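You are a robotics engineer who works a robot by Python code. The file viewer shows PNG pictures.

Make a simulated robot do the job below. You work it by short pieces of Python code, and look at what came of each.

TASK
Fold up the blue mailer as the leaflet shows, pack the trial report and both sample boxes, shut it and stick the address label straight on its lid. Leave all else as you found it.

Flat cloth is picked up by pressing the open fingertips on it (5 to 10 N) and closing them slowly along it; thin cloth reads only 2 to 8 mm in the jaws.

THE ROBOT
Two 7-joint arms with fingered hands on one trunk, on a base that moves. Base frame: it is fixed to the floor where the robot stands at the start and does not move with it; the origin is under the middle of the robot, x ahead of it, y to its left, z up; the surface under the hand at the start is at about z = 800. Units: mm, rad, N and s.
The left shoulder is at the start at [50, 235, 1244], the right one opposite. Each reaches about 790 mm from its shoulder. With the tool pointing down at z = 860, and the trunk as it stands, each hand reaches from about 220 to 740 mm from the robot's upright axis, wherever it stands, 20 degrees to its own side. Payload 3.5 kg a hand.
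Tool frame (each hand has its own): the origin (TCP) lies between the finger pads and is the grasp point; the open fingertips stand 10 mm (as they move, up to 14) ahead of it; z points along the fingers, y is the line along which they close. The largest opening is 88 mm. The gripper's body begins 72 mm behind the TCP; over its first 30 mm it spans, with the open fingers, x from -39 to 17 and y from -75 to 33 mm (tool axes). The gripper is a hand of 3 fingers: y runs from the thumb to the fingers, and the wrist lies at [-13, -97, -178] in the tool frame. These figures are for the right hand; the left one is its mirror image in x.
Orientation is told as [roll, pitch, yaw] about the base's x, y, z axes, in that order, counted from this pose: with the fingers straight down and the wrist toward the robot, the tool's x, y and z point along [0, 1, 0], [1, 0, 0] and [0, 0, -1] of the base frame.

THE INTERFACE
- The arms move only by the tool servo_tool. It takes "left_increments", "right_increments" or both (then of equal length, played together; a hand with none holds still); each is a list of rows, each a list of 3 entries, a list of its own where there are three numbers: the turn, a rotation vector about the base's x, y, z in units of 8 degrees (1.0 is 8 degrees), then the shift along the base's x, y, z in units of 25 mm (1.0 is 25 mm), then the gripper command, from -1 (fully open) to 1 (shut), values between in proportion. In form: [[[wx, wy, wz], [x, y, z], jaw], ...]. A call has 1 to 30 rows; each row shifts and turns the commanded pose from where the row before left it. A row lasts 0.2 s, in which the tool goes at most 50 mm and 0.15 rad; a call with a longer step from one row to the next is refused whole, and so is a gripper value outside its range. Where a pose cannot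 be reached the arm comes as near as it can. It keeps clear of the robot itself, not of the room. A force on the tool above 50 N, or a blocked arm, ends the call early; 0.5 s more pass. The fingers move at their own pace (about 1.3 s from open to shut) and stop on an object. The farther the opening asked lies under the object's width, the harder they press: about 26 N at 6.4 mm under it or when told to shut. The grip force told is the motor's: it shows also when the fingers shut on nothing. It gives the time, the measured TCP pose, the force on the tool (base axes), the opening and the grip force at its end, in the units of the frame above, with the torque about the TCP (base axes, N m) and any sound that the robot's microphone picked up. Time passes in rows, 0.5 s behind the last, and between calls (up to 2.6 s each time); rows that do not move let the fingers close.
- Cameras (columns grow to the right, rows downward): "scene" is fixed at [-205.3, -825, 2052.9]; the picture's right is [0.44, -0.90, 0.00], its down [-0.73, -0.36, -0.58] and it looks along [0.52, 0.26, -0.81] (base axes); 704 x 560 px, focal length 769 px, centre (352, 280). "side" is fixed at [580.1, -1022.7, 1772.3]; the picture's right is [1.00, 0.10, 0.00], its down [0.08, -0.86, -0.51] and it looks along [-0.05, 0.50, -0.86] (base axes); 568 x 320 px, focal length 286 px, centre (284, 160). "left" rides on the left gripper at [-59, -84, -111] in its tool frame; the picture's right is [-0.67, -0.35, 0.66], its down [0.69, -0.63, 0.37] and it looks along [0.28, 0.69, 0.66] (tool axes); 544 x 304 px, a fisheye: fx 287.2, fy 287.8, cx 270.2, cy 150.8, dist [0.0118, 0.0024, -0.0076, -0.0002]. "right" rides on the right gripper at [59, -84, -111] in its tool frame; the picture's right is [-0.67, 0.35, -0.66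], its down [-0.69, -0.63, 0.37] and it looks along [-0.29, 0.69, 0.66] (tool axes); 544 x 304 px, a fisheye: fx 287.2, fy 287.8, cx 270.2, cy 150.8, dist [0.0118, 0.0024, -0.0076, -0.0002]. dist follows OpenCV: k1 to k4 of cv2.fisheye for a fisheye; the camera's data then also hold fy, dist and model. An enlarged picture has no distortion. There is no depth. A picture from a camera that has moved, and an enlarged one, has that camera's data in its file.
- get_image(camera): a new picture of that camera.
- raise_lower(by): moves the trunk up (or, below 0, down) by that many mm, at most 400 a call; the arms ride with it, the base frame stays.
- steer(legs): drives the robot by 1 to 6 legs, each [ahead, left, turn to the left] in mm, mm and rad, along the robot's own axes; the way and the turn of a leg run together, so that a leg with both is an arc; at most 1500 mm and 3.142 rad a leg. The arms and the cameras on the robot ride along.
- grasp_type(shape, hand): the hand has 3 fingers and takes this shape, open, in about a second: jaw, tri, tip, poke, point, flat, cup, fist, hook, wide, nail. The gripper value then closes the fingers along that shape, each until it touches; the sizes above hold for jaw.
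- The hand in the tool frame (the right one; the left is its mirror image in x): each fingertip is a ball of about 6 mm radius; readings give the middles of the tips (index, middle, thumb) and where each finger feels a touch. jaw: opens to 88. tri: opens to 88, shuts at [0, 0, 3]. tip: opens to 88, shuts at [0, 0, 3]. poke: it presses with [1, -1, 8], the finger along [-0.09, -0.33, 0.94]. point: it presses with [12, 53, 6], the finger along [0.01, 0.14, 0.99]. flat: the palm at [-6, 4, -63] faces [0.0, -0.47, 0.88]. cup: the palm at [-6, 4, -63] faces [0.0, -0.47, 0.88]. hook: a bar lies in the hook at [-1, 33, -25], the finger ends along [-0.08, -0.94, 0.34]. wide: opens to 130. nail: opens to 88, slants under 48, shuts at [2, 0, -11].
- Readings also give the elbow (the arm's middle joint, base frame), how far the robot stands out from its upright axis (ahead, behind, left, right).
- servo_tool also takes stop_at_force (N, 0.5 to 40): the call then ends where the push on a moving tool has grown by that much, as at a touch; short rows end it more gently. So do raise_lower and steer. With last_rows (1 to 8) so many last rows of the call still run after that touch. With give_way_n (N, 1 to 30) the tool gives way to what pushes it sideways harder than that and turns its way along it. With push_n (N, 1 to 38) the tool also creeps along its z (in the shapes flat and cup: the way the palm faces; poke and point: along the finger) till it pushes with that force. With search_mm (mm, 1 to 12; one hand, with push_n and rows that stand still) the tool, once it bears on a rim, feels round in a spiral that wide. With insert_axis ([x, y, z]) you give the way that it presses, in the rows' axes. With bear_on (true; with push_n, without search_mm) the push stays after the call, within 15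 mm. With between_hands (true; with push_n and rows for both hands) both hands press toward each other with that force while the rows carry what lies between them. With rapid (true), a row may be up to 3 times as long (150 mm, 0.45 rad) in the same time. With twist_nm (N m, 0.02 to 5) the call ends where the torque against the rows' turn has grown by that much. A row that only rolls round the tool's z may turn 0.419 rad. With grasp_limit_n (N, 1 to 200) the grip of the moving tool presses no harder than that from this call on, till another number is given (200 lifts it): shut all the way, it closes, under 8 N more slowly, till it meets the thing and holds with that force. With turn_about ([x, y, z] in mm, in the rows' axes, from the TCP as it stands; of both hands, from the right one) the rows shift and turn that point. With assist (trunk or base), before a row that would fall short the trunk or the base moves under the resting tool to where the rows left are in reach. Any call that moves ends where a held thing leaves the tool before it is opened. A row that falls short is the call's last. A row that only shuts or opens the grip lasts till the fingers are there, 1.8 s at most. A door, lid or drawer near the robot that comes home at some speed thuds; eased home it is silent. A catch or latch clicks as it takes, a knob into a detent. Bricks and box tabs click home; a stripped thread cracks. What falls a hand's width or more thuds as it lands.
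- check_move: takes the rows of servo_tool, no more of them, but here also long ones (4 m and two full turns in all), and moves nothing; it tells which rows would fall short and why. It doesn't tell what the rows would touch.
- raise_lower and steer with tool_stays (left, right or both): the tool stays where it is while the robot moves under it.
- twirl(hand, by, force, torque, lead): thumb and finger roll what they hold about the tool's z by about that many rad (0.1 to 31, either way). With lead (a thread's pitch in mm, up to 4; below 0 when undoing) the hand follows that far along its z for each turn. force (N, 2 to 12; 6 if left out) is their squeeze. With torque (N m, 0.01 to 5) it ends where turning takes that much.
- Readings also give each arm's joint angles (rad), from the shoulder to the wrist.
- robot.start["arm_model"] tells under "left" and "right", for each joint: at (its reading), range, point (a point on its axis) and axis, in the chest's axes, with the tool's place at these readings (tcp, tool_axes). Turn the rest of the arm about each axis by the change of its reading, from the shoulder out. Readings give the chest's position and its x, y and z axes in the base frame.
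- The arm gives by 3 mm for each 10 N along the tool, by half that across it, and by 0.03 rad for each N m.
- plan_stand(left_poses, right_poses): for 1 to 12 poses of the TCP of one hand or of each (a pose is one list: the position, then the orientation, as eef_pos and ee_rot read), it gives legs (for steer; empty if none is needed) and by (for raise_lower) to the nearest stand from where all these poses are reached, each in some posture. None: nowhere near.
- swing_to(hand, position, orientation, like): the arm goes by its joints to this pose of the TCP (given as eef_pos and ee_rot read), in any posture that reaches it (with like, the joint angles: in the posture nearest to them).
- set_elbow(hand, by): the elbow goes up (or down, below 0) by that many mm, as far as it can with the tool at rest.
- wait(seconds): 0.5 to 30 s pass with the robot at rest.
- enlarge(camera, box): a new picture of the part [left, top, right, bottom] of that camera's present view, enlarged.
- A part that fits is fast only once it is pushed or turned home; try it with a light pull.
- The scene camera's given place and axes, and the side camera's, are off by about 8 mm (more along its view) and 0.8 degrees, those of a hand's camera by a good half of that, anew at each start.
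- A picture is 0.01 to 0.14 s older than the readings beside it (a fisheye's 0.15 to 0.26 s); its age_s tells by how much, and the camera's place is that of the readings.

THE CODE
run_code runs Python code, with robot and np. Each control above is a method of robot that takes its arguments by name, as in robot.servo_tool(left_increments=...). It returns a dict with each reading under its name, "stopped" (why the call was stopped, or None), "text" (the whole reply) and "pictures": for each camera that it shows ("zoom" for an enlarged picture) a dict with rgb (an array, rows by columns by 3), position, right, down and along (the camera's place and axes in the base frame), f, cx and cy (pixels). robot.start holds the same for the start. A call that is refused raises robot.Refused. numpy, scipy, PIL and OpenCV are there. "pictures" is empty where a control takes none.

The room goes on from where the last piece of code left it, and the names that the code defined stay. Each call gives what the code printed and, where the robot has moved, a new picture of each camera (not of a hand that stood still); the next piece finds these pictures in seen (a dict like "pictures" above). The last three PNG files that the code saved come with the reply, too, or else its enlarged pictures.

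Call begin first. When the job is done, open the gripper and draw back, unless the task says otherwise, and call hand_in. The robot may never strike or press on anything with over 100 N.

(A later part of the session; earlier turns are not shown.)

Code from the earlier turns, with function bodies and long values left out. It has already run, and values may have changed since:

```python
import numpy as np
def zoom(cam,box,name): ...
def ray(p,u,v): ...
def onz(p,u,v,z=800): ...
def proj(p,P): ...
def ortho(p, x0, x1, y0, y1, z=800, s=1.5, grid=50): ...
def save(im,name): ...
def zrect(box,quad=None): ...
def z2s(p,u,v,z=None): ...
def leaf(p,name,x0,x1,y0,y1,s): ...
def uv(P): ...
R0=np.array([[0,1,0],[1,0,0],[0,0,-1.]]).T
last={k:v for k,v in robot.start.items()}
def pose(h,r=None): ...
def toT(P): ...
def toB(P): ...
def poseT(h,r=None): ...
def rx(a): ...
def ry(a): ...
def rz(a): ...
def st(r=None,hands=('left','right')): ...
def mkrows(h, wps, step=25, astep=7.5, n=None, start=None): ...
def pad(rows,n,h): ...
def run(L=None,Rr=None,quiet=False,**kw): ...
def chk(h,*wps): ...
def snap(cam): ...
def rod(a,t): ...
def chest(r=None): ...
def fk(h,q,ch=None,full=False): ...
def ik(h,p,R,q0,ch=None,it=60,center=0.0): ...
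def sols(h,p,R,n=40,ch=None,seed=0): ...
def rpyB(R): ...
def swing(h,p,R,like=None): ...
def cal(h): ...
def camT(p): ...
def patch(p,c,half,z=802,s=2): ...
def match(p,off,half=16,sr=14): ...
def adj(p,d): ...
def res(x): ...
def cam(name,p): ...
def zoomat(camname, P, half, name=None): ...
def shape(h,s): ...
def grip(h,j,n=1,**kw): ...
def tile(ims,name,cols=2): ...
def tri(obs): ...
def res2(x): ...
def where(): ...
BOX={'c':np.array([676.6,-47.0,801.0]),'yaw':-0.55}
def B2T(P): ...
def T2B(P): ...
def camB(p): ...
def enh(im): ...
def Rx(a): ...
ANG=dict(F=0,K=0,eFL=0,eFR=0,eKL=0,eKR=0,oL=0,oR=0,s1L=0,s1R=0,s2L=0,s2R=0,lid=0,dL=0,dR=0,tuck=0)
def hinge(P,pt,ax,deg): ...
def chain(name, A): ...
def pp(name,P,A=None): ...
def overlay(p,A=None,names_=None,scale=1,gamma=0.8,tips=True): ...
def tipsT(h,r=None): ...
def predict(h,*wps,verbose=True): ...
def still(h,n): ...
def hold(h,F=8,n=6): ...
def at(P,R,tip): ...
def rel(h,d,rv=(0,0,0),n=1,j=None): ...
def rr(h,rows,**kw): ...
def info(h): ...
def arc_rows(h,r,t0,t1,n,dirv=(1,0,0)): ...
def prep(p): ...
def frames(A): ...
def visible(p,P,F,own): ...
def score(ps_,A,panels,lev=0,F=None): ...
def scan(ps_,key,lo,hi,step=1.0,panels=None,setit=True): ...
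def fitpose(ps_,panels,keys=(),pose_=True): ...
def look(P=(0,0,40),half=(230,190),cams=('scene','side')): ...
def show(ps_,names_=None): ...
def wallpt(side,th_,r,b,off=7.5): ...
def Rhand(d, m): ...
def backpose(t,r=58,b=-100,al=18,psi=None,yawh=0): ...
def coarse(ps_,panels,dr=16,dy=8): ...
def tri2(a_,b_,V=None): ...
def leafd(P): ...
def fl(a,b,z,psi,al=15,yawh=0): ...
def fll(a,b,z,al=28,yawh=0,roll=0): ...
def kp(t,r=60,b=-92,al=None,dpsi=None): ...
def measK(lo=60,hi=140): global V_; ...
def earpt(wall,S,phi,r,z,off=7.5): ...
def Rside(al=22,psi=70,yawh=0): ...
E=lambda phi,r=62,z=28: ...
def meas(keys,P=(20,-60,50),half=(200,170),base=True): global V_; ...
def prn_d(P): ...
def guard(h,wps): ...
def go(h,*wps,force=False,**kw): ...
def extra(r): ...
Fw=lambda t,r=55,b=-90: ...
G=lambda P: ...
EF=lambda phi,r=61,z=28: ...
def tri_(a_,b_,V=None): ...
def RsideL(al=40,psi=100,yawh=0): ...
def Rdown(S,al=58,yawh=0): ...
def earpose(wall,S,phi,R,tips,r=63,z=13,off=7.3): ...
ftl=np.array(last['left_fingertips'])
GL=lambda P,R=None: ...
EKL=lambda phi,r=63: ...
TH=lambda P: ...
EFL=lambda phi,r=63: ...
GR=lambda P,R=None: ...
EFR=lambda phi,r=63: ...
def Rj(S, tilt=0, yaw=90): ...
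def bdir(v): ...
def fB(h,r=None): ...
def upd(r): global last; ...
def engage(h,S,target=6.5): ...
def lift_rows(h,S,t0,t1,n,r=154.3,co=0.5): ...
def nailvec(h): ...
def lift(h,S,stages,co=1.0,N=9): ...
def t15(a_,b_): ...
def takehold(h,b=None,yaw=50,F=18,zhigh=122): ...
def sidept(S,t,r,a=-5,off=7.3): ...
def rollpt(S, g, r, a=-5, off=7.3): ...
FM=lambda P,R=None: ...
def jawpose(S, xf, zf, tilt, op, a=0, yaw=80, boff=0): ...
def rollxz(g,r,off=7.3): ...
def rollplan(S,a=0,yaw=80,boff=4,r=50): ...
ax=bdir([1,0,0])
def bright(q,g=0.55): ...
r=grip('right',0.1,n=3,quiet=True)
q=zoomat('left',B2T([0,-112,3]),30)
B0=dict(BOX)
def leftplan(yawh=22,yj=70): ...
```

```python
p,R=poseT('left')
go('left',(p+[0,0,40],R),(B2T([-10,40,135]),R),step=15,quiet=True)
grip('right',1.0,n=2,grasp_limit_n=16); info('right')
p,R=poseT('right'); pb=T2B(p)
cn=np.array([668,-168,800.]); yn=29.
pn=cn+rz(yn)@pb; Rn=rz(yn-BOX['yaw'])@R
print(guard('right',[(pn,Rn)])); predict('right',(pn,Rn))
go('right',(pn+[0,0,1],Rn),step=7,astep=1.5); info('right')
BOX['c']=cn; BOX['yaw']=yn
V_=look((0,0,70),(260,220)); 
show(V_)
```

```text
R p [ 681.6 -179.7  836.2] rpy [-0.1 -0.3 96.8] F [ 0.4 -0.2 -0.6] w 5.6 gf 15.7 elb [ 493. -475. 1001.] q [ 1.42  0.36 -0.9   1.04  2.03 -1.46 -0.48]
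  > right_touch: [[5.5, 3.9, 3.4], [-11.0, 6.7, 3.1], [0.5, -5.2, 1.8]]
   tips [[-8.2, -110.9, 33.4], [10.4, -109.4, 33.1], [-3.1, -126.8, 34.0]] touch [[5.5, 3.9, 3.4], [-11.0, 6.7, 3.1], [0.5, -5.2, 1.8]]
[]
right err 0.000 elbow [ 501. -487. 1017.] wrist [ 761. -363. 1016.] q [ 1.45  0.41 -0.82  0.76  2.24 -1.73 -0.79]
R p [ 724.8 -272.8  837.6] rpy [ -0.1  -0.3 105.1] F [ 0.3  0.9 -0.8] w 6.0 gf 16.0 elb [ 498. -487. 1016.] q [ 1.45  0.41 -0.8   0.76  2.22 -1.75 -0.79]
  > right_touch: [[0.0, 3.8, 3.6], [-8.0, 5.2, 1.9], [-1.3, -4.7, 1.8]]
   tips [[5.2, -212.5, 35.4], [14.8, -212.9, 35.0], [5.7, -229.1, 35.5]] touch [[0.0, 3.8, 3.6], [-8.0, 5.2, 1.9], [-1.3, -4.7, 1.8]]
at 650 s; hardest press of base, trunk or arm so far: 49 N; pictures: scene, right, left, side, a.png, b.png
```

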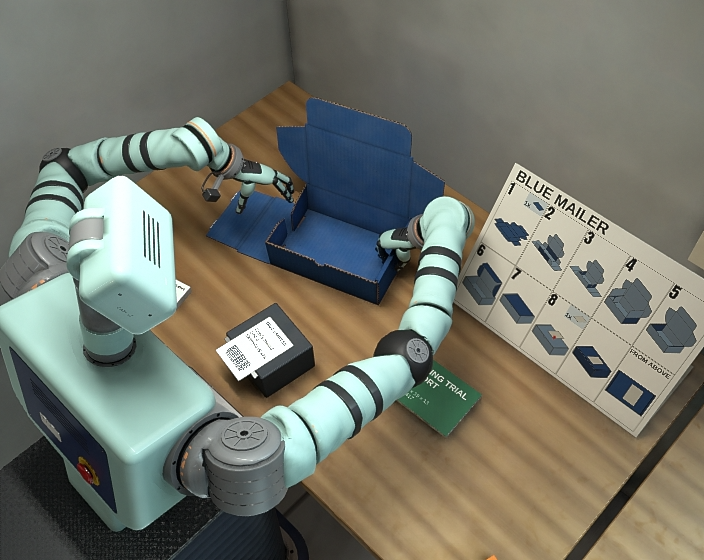

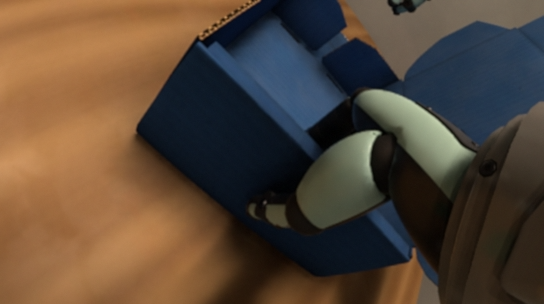

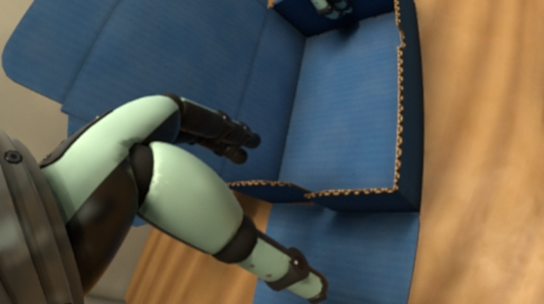

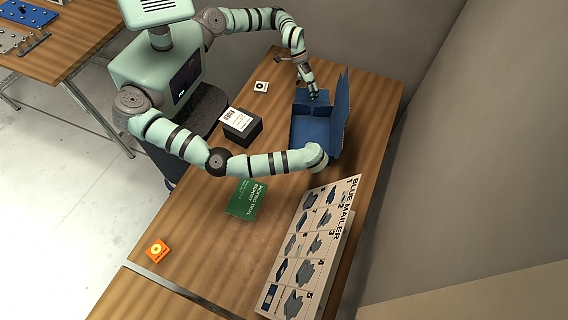

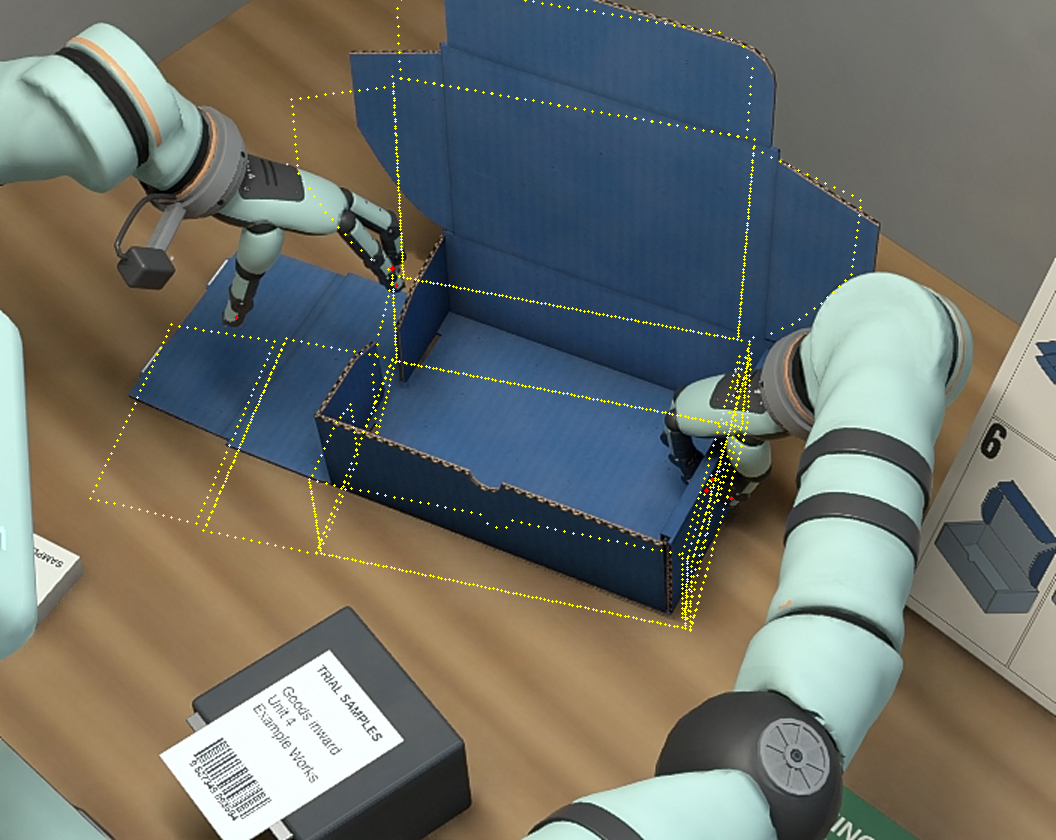

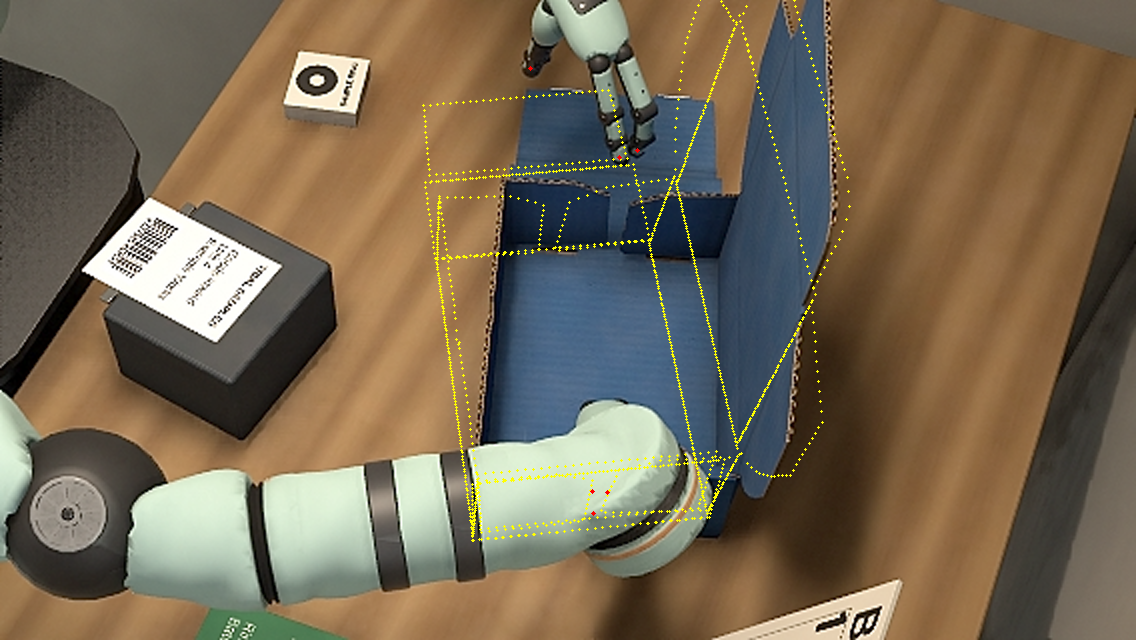

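```python
grip('right',0.0,n=3,quiet=True)
p,R=poseT('right')
go('right',(p+[0,0,40],R),(p+[-30,0,110],R),step=15,quiet=True)
BOX['c']=np.array([693,-160,800.]); BOX['yaw']=17.; ANG['K']=88
V_=look((0,0,70),(260,220)); MAIN=['base','K','lid','dR','dL','tuck','F','oL','s2L']
coarse(V_,MAIN); fitpose(V_,MAIN,keys=['K','F','lid']); show(V_)
```

```text
box [ 694.23 -157.91  800.  ] 17.94 {'K': np.float64(86.7), 'F': np.float64(87.9), 'lid': np.float64(-0.3)}
at 654 s; hardest press of base, trunk or arm so far: 49 N; pictures: scene, right, side, a.png, b.png
```

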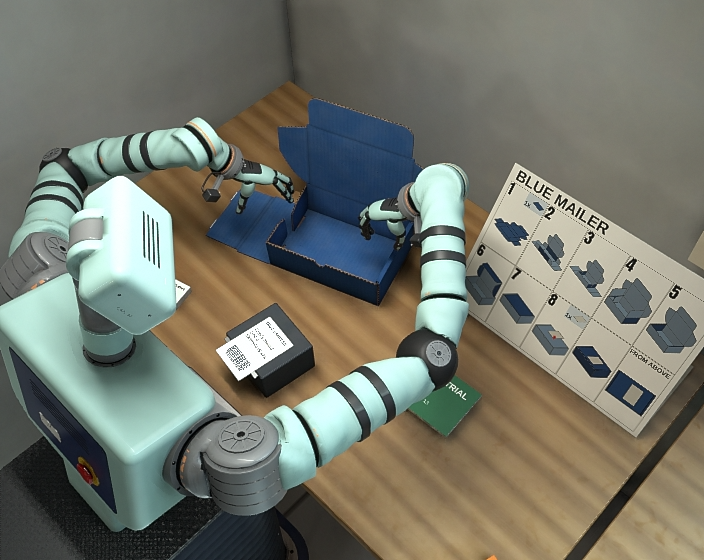

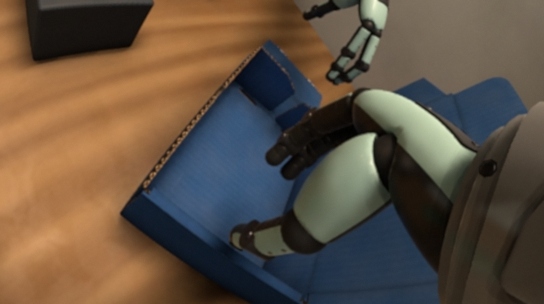

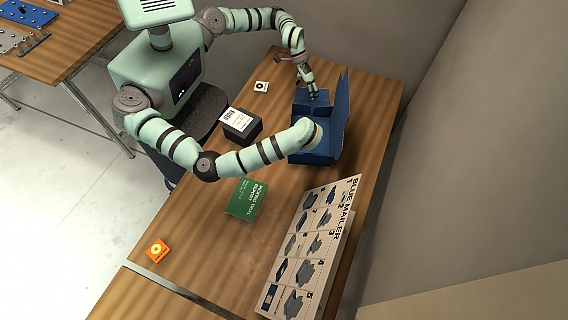

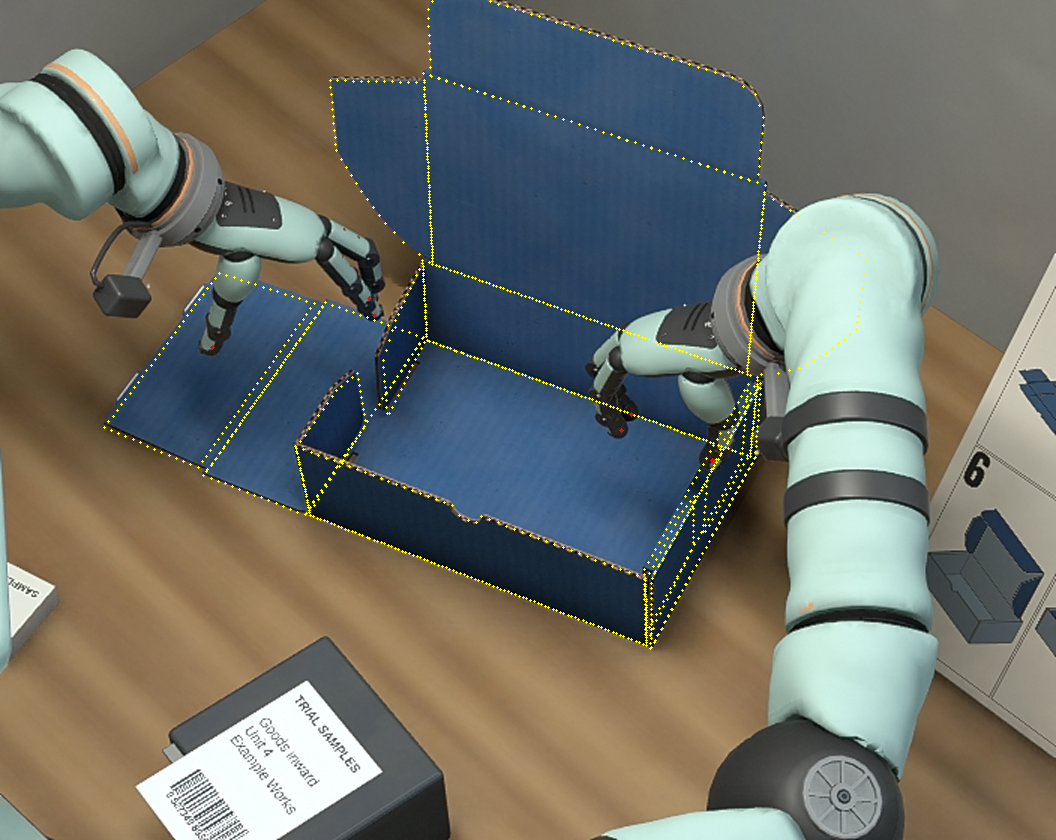

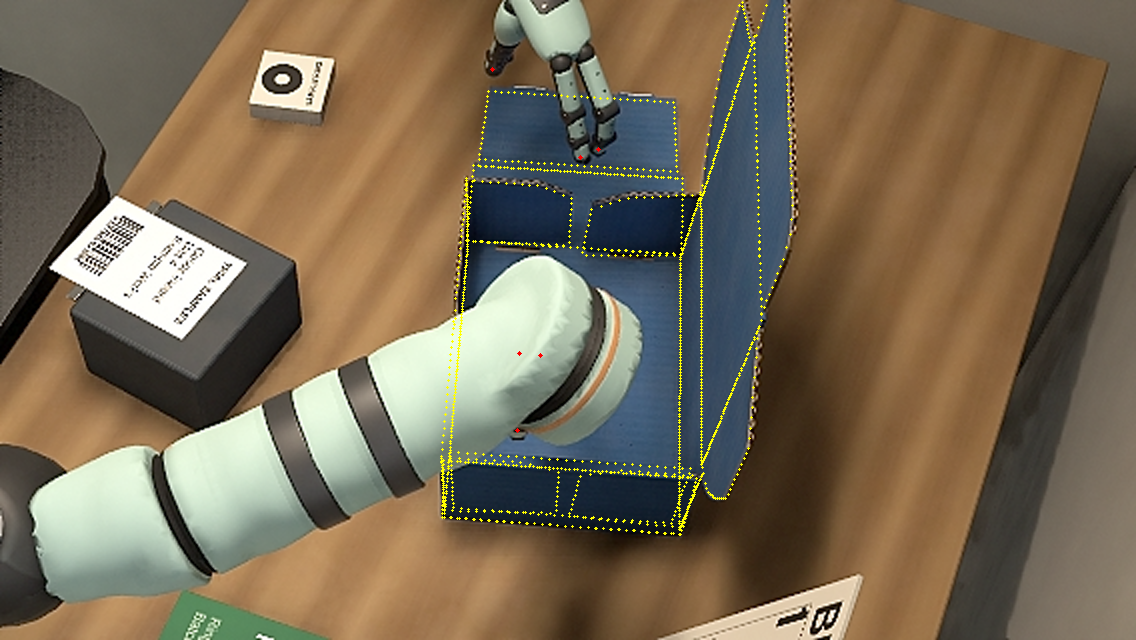

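```python
Rl=Rdown('L',26,26); FL=lambda P,R=None:(at(P,Rl if R is None else R,ftl[1]),Rl if R is None else R)
w=FL(B2T([-35,270,130])); predict('left',w)
go('left',w,step=20,astep=5); shape('left','flat')
Rp=rz(BOX['yaw']+5)@R0
wps=[(B2T([-82,50,125]),Rp,0.1),(B2T([-82,50,48]),Rp)]
predict('right',*wps); print(guard('right',wps))
go('right',wps[0],step=25,astep=6)
go('right',wps[1],step=10,quiet=True); info('right')
grip('right',1.0,n=2,grasp_limit_n=18); info('right')
```

```text
left err 0.000 elbow [151. 284. 965.] wrist [ 426.  252. 1039.] q [-0.17  1.11  0.54  2.08  2.13 -1.3  -0.28]
L p [516.  140.9 891.3] rpy [  0.2 -15.5 -46.2] F [ 0.3  0.1 -0.4] w 84.9 gf 0.0 elb [152. 277. 952.] q [-0.13  1.06  0.53  2.08  2.12 -1.36 -0.25]
left flat [[-9.8, 78.0, -17.1], [9.2, 85.2, -12.6], [-41.5, 42.0, -36.8]] 0.0
right err 0.000 elbow [ 511. -472. 1106.] wrist [ 516. -184. 1107.] q [ 1.75  0.47 -1.27  1.77  1.46 -1.66  1.81]
right err 0.000 elbow [ 508. -470. 1055.] wrist [ 517. -184. 1030.] q [ 1.61  0.42 -1.35  1.74  1.25 -1.57  1.81]
[]
R p [ 600.6 -136.8  925.7] rpy [-0.1 -0.2 22.9] F [-0.9  0.2  0.4] w 39.8 gf 0.0 elb [ 506. -476. 1097.] q [ 1.72  0.46 -1.24  1.78  1.45 -1.7   1.82]
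   tips [[-55.4, 57.5, 45.1], [-53.7, 43.5, 46.0], [-107.5, 47.9, 46.4]] touch None
R p [ 602.4 -135.   848.5] rpy [-0.3  0.3 22.9] F [-0.4 -0.2 -0.9] w 0.1 gf 18.2 elb [ 507. -474. 1048.] q [ 1.58  0.41 -1.32  1.73  1.25 -1.6   1.8 ]
  > right_touch: [[5.0, -2.3, 3.1], [-7.5, -2.2, 2.1], [0.7, -4.9, 1.6]]
   tips [[-79.7, 55.4, 45.4], [-78.8, 42.5, 46.9], [-89.5, 50.4, 46.8]] touch [[5.0, -2.3, 3.1], [-7.5, -2.2, 2.1], [0.7, -4.9, 1.6]]
at 666 s; hardest press of base, trunk or arm so far: 49 N; pictures: scene, right, left, side
```

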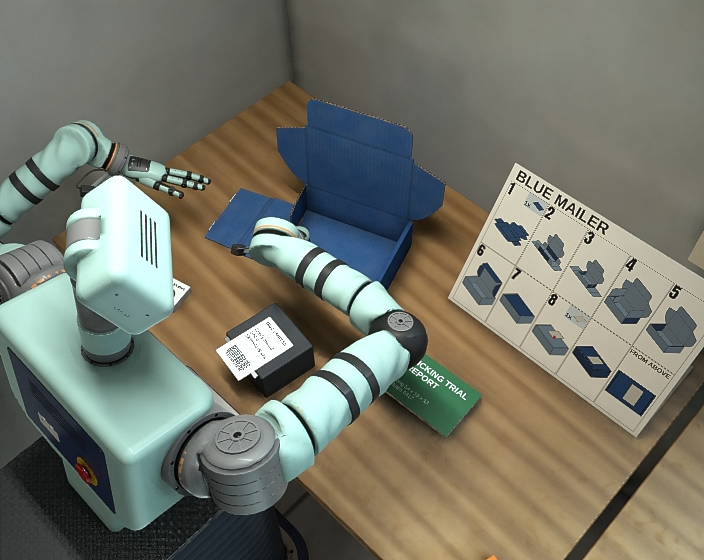

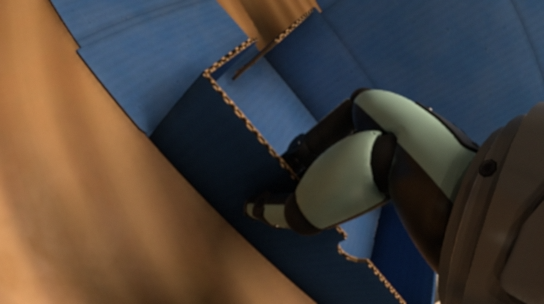

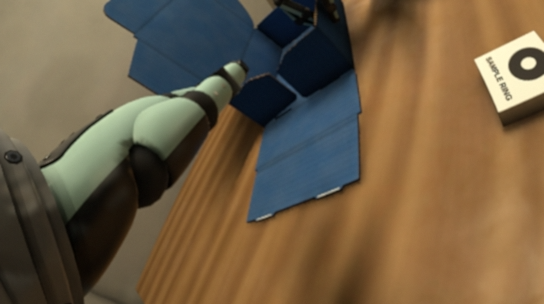

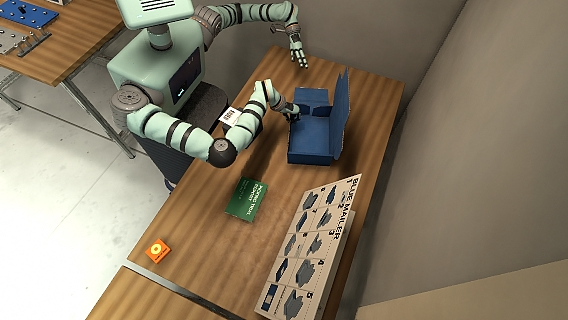

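```python
p,R=poseT('right')
go('right',(p+bdir([-30,-8,1]),rz(6)@R),step=6,astep=1.5,quiet=True)
BOX['c']=BOX['c']+bdir([-22,0,0]); BOX['yaw']+=5
V_=look((0,40,70),(260,220)); coarse(V_,MAIN,dr=16,dy=6); fitpose(V_,MAIN,keys=['K','F'])
p,R=poseT('right'); PIN=(p.copy(),R.copy())
go('right',(p+[0,0,42]+bdir([14,0,0]),R),step=6)
V_=look((0,100,50),(230,200)); show(V_)
```

```text
box [ 667.8  -160.72  800.  ] 25.87 {'K': np.float64(86.3), 'F': np.float64(88.8)}
R p [ 587.4 -145.9  892.1] rpy [ 0.   0.5 29.1] F [-0.2 -0.3 -0.8] w 0.1 gf 17.7 elb [ 508. -493. 1071.] q [ 1.64  0.5  -1.27  1.84  1.35 -1.6   1.7 ]
  > right_touch: [[4.9, -2.7, 3.2], [-9.4, -2.3, 2.3], [0.0, -5.0, 2.8]]
at 669 s; hardest press of base, trunk or arm so far: 49 N; pictures: scene, right, side, a.png, b.png
```

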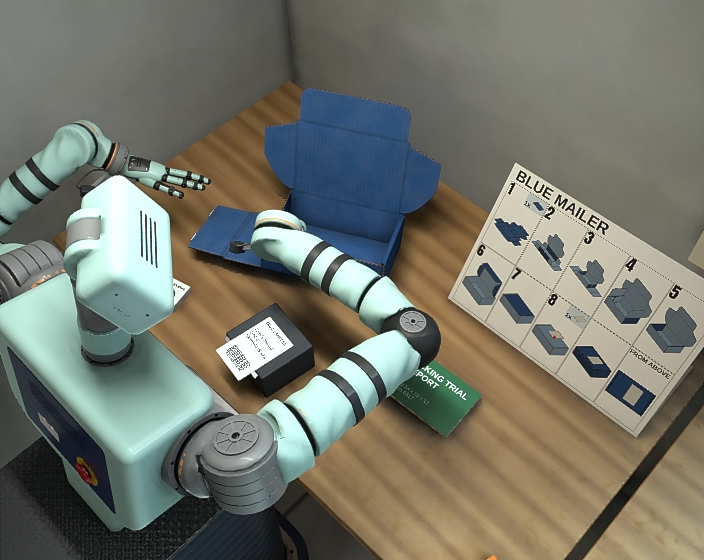

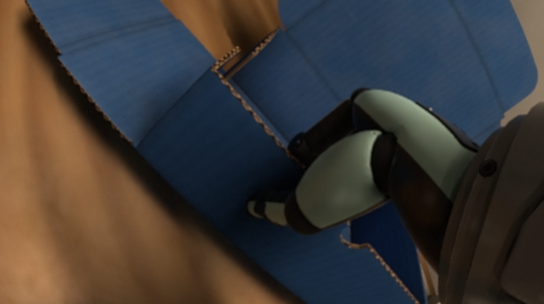

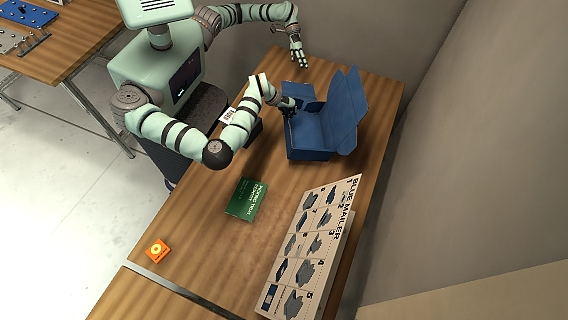

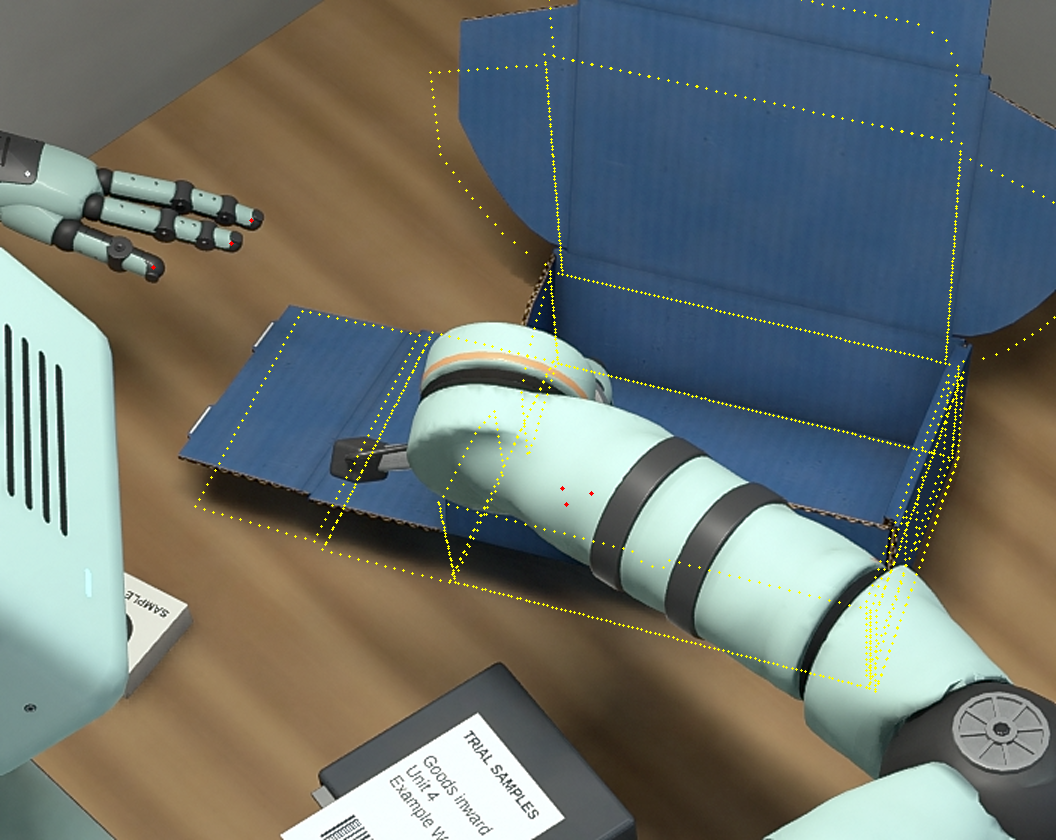

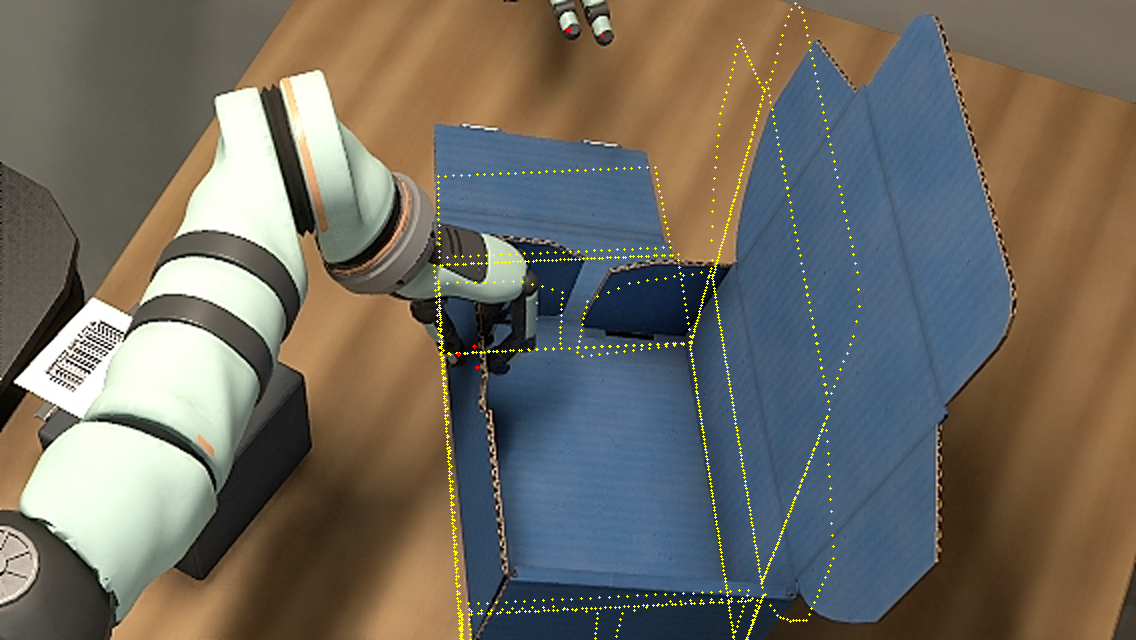

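```python
def tri3(a,b):
    return tri([(V_[0],np.array(a)/1.5),(V_[1],np.array(b)/2)])
```

```text
at 669 s; hardest press of base, trunk or arm so far: 49 N; pictures: none, as the robot has not moved
```

```python
def tri3(a,b): return tri2((a[0]/1.5-.17,a[1]/1.5-.17),b)
Pf=tri3((179,458),(435,125)); Pk=tri3((290,306),(646,152))
print(last['left_fingertips'])
```

```text
[479.   53.4 848. ] [-76.5 275.   48. ] [0.7, 0.7]
[607.6 119.2 812.1] [ 68.  278.1  12.1] [0.4, 0.4]
[[-10.3, 81.4, -22.1], [8.8, 88.7, -16.5], [-34.3, 48.1, -39.8]]
at 669 s; hardest press of base, trunk or arm so far: 49 N; pictures: none, as the robot has not moved
```

```python
ftl=np.array([[-10.0,81.0,-21.8],[8.8,88.6,-16.6],[-34.0,47.5,-39.5]])
Rl=Rdown('L',26,20)
wps=[FL(B2T([-24,300,70])),FL(B2T([-24,300,22]))]
print(guard('left',wps+[FL(B2T([-24,252,11]))]))
go('left',*wps,step=15,astep=4); 
go('left',FL(B2T([-24,296,11.5])),step=4,stop_at_force=6,quiet=True); info('left')
go('left',FL(B2T([-22,252,11.5])),step=6,stop_at_force=6); info('left')
V_=look((0,200,30),(150,130)); save(V_[0]['rgb'],'a.png'); save(V_[1]['rgb'],'b.png')
```

```text
['elbow z 873']
GUARD left ['elbow z 890']
Traceback (most recent call last):
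  File "code104", line 5, in <module>
    go('left',*wps,step=15,astep=4);
    ~~^^^^^^^^^^^^^^^^^^^^^^^^^^^^^
  File "code56", line 25, in go
    if not force: raise RuntimeError('guard')
                  ^^^^^^^^^^^^^^^^^^^^^^^^^^^
RuntimeError: guard
at 669 s; hardest press of base, trunk or arm so far: 49 N; pictures: none, as the robot has not moved
```

```python
for yh in (20,26,32,40):
  for al in (26,32):
    Rl=Rdown('L',al,yh)
    wps=[FL(B2T([-24,300,70])),FL(B2T([-24,300,11])),FL(B2T([-24,252,11])),FL(sidept('L',48,66)),FL(sidept('L',90,66))]
    o=predict('left',*wps,verbose=False); e=np.array([a[1] for a in o]); w=np.array([a[2] for a in o])
    print(yh,al,guard('left',wps),'elbow vmax %.0f zmin %.0f wrist vmax %.0f'%(e[:,1].max(),e[:,2].min(),w[:,1].max()), np.round(e[e[:,2].argmin()]))
st()
```

```text
20 26 ['elbow z 862'] elbow vmax 262 zmin 862 wrist vmax 259 [206. 217. 862.]
20 32 ['elbow z 891'] elbow vmax 270 zmin 891 wrist vmax 252 [185. 244. 891.]
26 26 ['elbow z 850'] elbow vmax 267 zmin 850 wrist vmax 250 [198. 203. 850.]
26 32 ['elbow z 883'] elbow vmax 268 zmin 883 wrist vmax 244 [177. 237. 883.]
32 26 ['elbow z 835'] elbow vmax 265 zmin 835 wrist vmax 244 [193. 184. 835.]
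32 32 ['elbow z 870'] elbow vmax 271 zmin 870 wrist vmax 241 [223. 223. 870.]
40 26 ['elbow z 814'] elbow vmax 264 zmin 814 wrist vmax 236 [188. 151. 814.]
40 32 ['elbow z 850'] elbow vmax 270 zmin 850 wrist vmax 234 [225. 201. 850.]
L p [516.1 140.6 891.4] rpy [ -0.  -15.3 -46.2] F [-0.6 -0.2 -0.6] w 0.0 gf 0.1 elb [155. 275. 952.] q [-0.13  1.06  0.53  2.08  2.12 -1.36 -0.25]
R p [ 587.4 -145.9  892.1] rpy [ 0.   0.5 29.1] F [-0.2 -0.3 -0.8] w 0.1 gf 17.7 elb [ 508. -493. 1071.] q [ 1.64  0.5  -1.27  1.84  1.35 -1.6   1.7 ]
at 669 s; hardest press of base, trunk or arm so far: 49 N; pictures: none, as the robot has not moved
```

```python
def tab_d(P): return np.hypot(max(313-P[0],0),max(P[2]-800,0))
def guard(h,wps):
    o=predict(h,*wps,verbose=False); bad=[]
    e=np.array([a[1] for a in o]); w=np.array([a[2] for a in o])
    if max(a[0] for a in o)>0.01: bad.append('ik %.3f'%max(a[0] for a in o))
    if e[:,1].max()>314: bad.append('elbow v %.0f'%e[:,1].max())
    if w[:,1].max()>300: bad.append('wrist v %.0f'%w[:,1].max())
    m=min(tab_d(a+(b-a)*t)-(102-30*t) for a,b in zip(e,w) for t in np.linspace(0,1,9))
    if m<0: bad.append('table %.0f'%m)
    d=min(prn_d(a+(b-a)*t) for a,b in zip(e,w) for t in np.linspace(0,1,8))
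    if d<72: bad.append('printer %.0f'%d)
    dl=min([leafd(a) for a in w if a[1]<-330] or [999])
    if dl<75: bad.append('leaflet %.0f'%dl)
    return bad
Rl=Rdown('L',28,18)
wps=[FL(B2T([-24,300,70])),FL(B2T([-24,300,22]))]
print(guard('left',wps+[FL(B2T([-24,252,11]))]))
go('left',*wps,step=15,astep=4); 
go('left',FL(B2T([-24,296,11.5])),step=4,stop_at_force=6,quiet=True); info('left')
go('left',FL(B2T([-22,252,11.5])),step=6,stop_at_force=6); info('left')
V_=look((0,200,30),(150,130)); save(V_[0]['rgb'],'a.png'); save(V_[1]['rgb'],'b.png')
```

```text
[]
L p [453.  153.1 784.9] rpy [ -0.1 -13.1 -46. ] F [-0.9 -0.3 -0.8] w 0.0 gf 0.0 elb [ 82. 224. 898.] q [-0.31  0.77  0.52  2.09  2.   -1.41 -0.51]
  > right_touch: [[5.0, -3.1, 3.3], [-10.2, -1.3, 2.0], [0.5, -4.7, 2.8]]
   tips [[-46.2, 298.5, 14.6], [-25.4, 296.4, 10.8], [-80.3, 325.7, 24.1]] touch None
L p [475.  108.6 775.9] rpy [  0.2 -13.5 -46.6] F [ 0.1  0.6 -0.4] w 0.0 gf 0.1 elb [104. 217. 882.] q [-0.22  0.74  0.38  2.14  1.84 -1.35 -0.41]
  > left_touch: [-, [7.6, 67.2, -46.7], -]
  > right_touch: [[4.7, -1.5, 3.4], [-11.2, -1.6, 0.7], [0.6, -5.3, 3.2]]
   tips [[-43.5, 252.7, 16.3], [-22.7, 250.5, 12.6], [-77.4, 280.3, 25.7]] touch [None, [7.6, 67.2, -46.7], None]
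at 676 s; hardest press of base, trunk or arm so far: 49 N; pictures: scene, left, side, a.png, b.png
```

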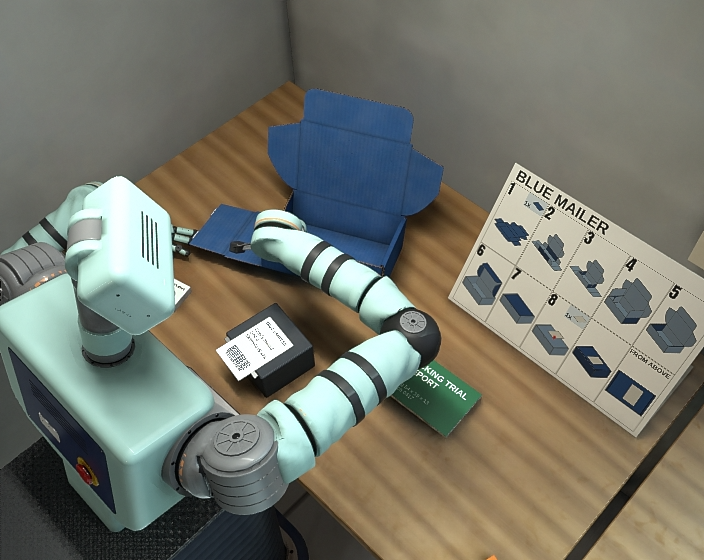

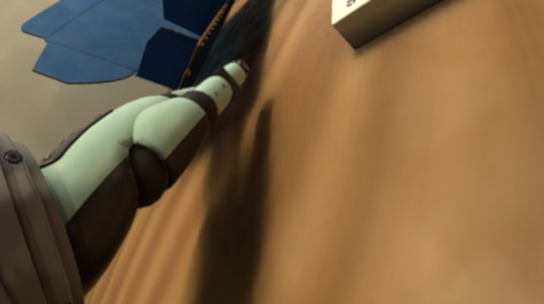

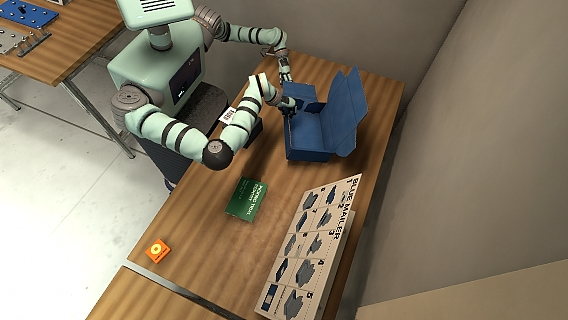

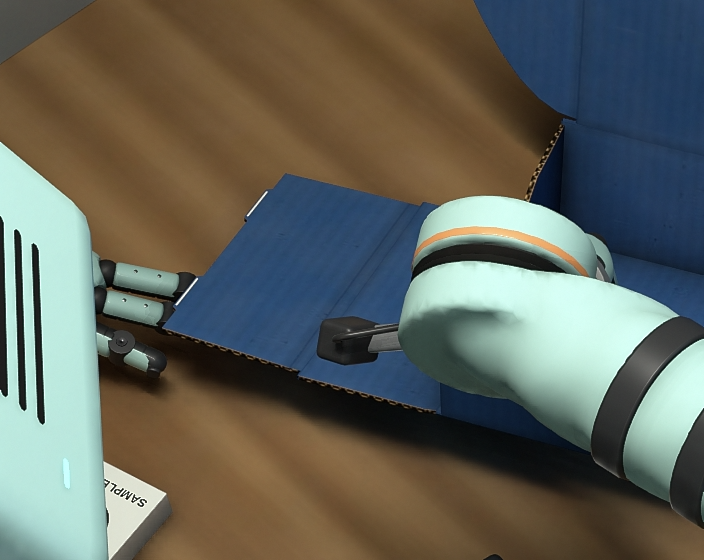

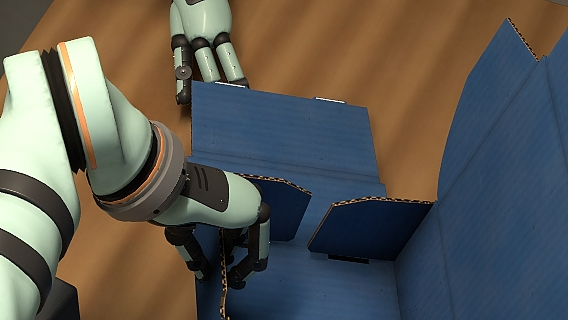

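```python
go('right',(PIN[0]+bdir([1.5,0,-1]),PIN[1]),step=5,quiet=True); print(np.round(fB('right'),1))
grip('right',0.1,n=3,quiet=True)
p,R=poseT('right'); go('right',(p+[0,0,80],R),step=15,quiet=True)
Rh=rz(BOX['yaw']+50)@R0
go('right',(B2T([-3,-22,125]),Rh,-1),step=20,astep=6,quiet=True)
ANG['oL']=10
V_=look((0,40,70),(260,220)); M2=['base','K','lid','dR','dL','tuck','F']; coarse(V_,M2,dr=8,dy=4); fitpose(V_,M2,keys=['K','F']); scan(V_,'oL',0,25); show(V_)
```

```text
[0.7 0.2 1.2]
box [ 672.27 -169.66  800.  ] 24.74 {'K': np.float64(86.6), 'F': np.float64(88.3)}
oL [(9.0, 60.3), (25.0, 35.1)] med 37.3
at 684 s; hardest press of base, trunk or arm so far: 49 N; pictures: scene, right, left, side, a.png, b.png
```

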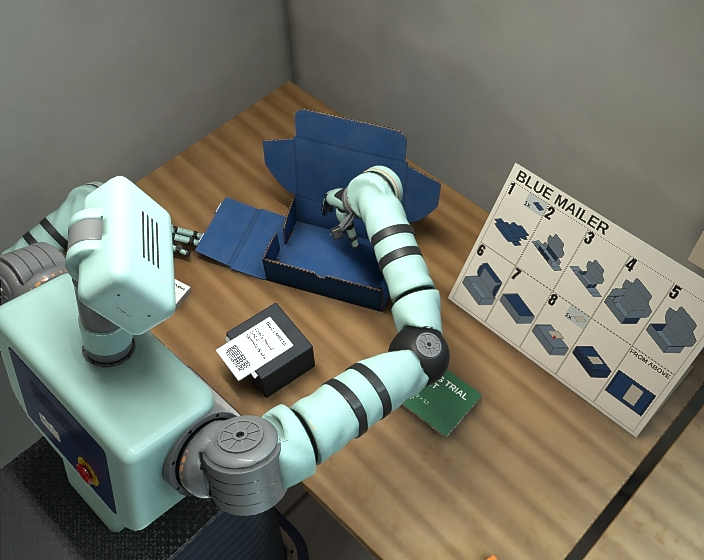

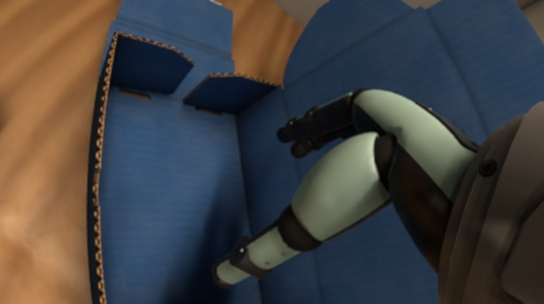

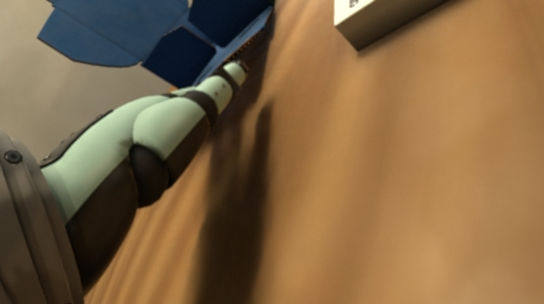

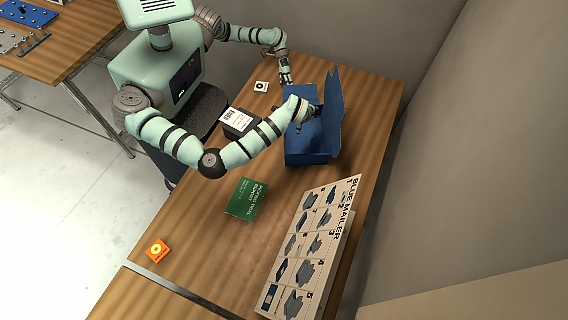

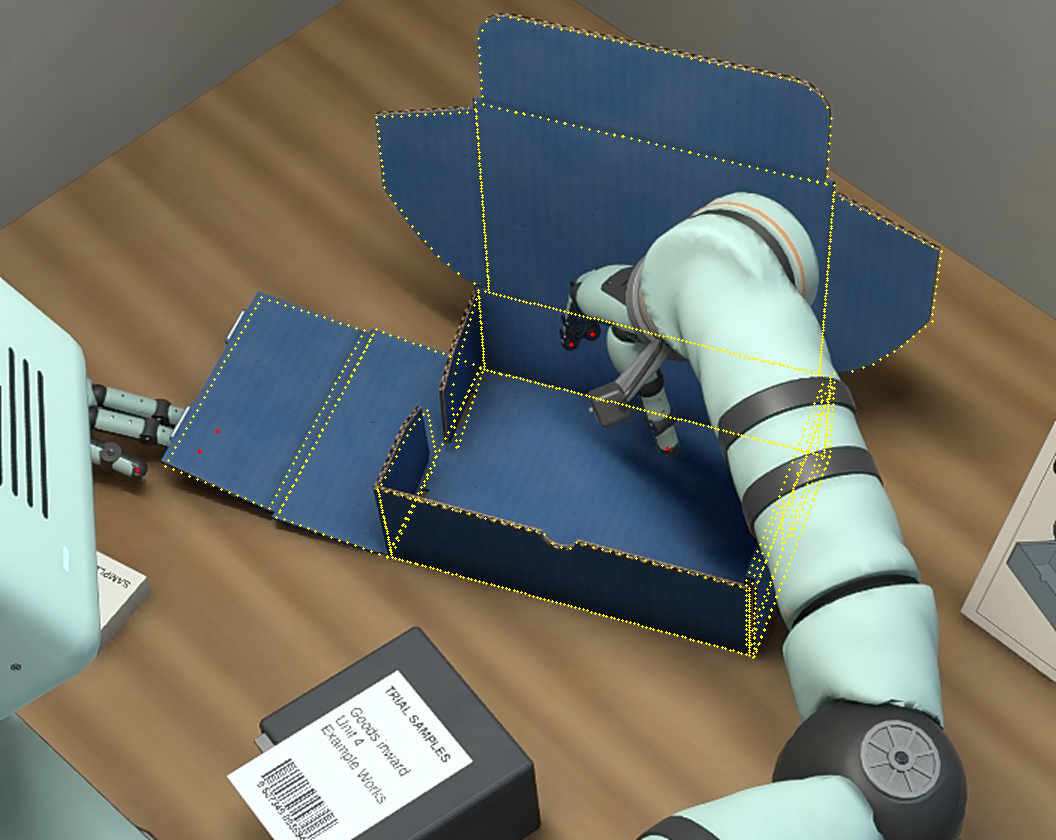

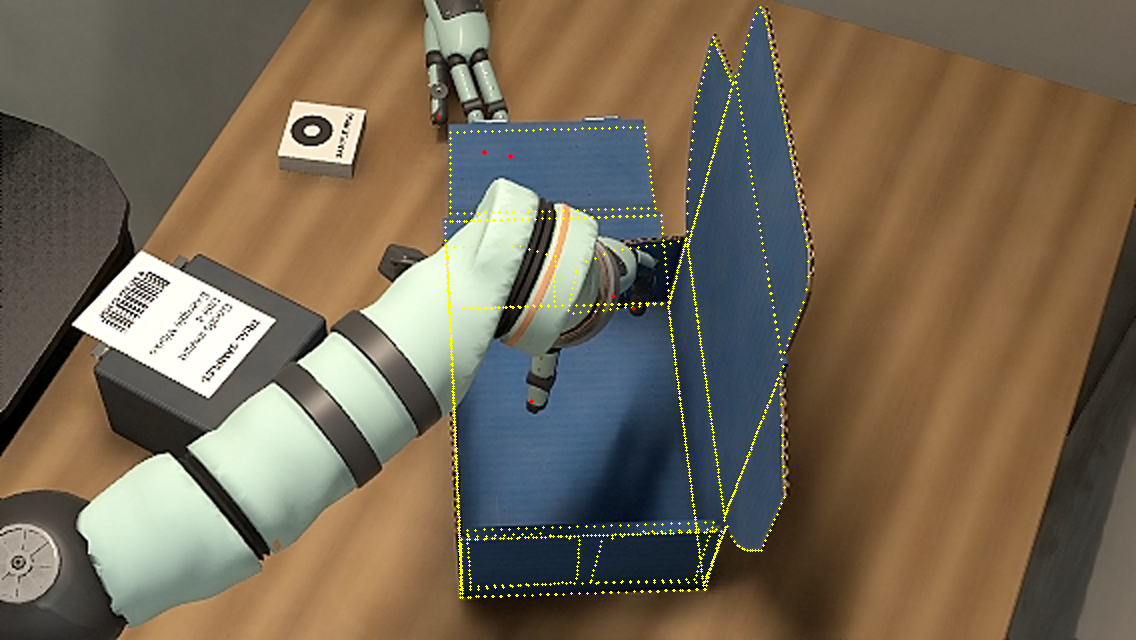

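```python
takehold('right',zhigh=110)
Rl=Rdown('L',28,18)
path=[(20,118,-20),(30,108,-14),(40,84,-8),(48,68,-5),(58,66,-3),(68,66,-3),(78,66,-3)]
wps=[FL(sidept('L',t,r_,a)) for t,r_,a in path]
print(guard('left',wps))
for w in (wps[:2],wps[2:4],wps[4:]):
    go('left',*w,step=7,quiet=True); print(np.round(fB('left'),1),np.round(fB('right'),1)); info('left')
ANG['oL']=78
V_=look((0,80,70),(200,180)); show(V_)
```

```text
R p [ 678.1 -191.6  810.9] rpy [-0.3 -1.5 74.9] F [-0.6 -3.4 18.1] w 82.2 gf 0.1 elb [ 483. -516.  980.] q [ 1.32  0.47 -0.99  1.29  1.7  -1.17 -0.07]
  > right_touch: [-, [-8.1, 53.4, 8.8], [-0.3, -50.6, 5.7]]
   tips [[23.0, 19.6, 10.2], [34.9, 10.6, 9.3], [-36.4, -62.0, 9.4]] touch [None, [-8.1, 53.4, 8.8], [-0.3, -50.6, 5.7]]
[]
[0.5 0.3 0.3] [-1.3 -2.4 18.4]
   tips [[-33.2, 218.8, 52.5], [-13.0, 217.4, 43.6], [-67.9, 245.9, 61.2]] touch [[-12.8, 84.1, -27.1], None, None]
[-0.6  4.9  3.9] [-1.8 -3.  18.2]
   tips [[-27.0, 174.3, 57.4], [-7.5, 172.8, 48.7], [-60.8, 203.1, 62.8]] touch [[-14.0, 89.9, -26.4], None, None]
[-2.4  2.3  7.9] [-0.2 -1.4 17.9]
   tips [[-22.1, 141.2, 73.4], [-2.6, 139.7, 64.5], [-58.1, 170.7, 77.9]] touch [[-13.2, 90.4, -25.5], [6.2, 95.8, -15.2], None]
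at 698 s; hardest press of base, trunk or arm so far: 49 N; pictures: scene, right, left, side, a.png, b.png
```

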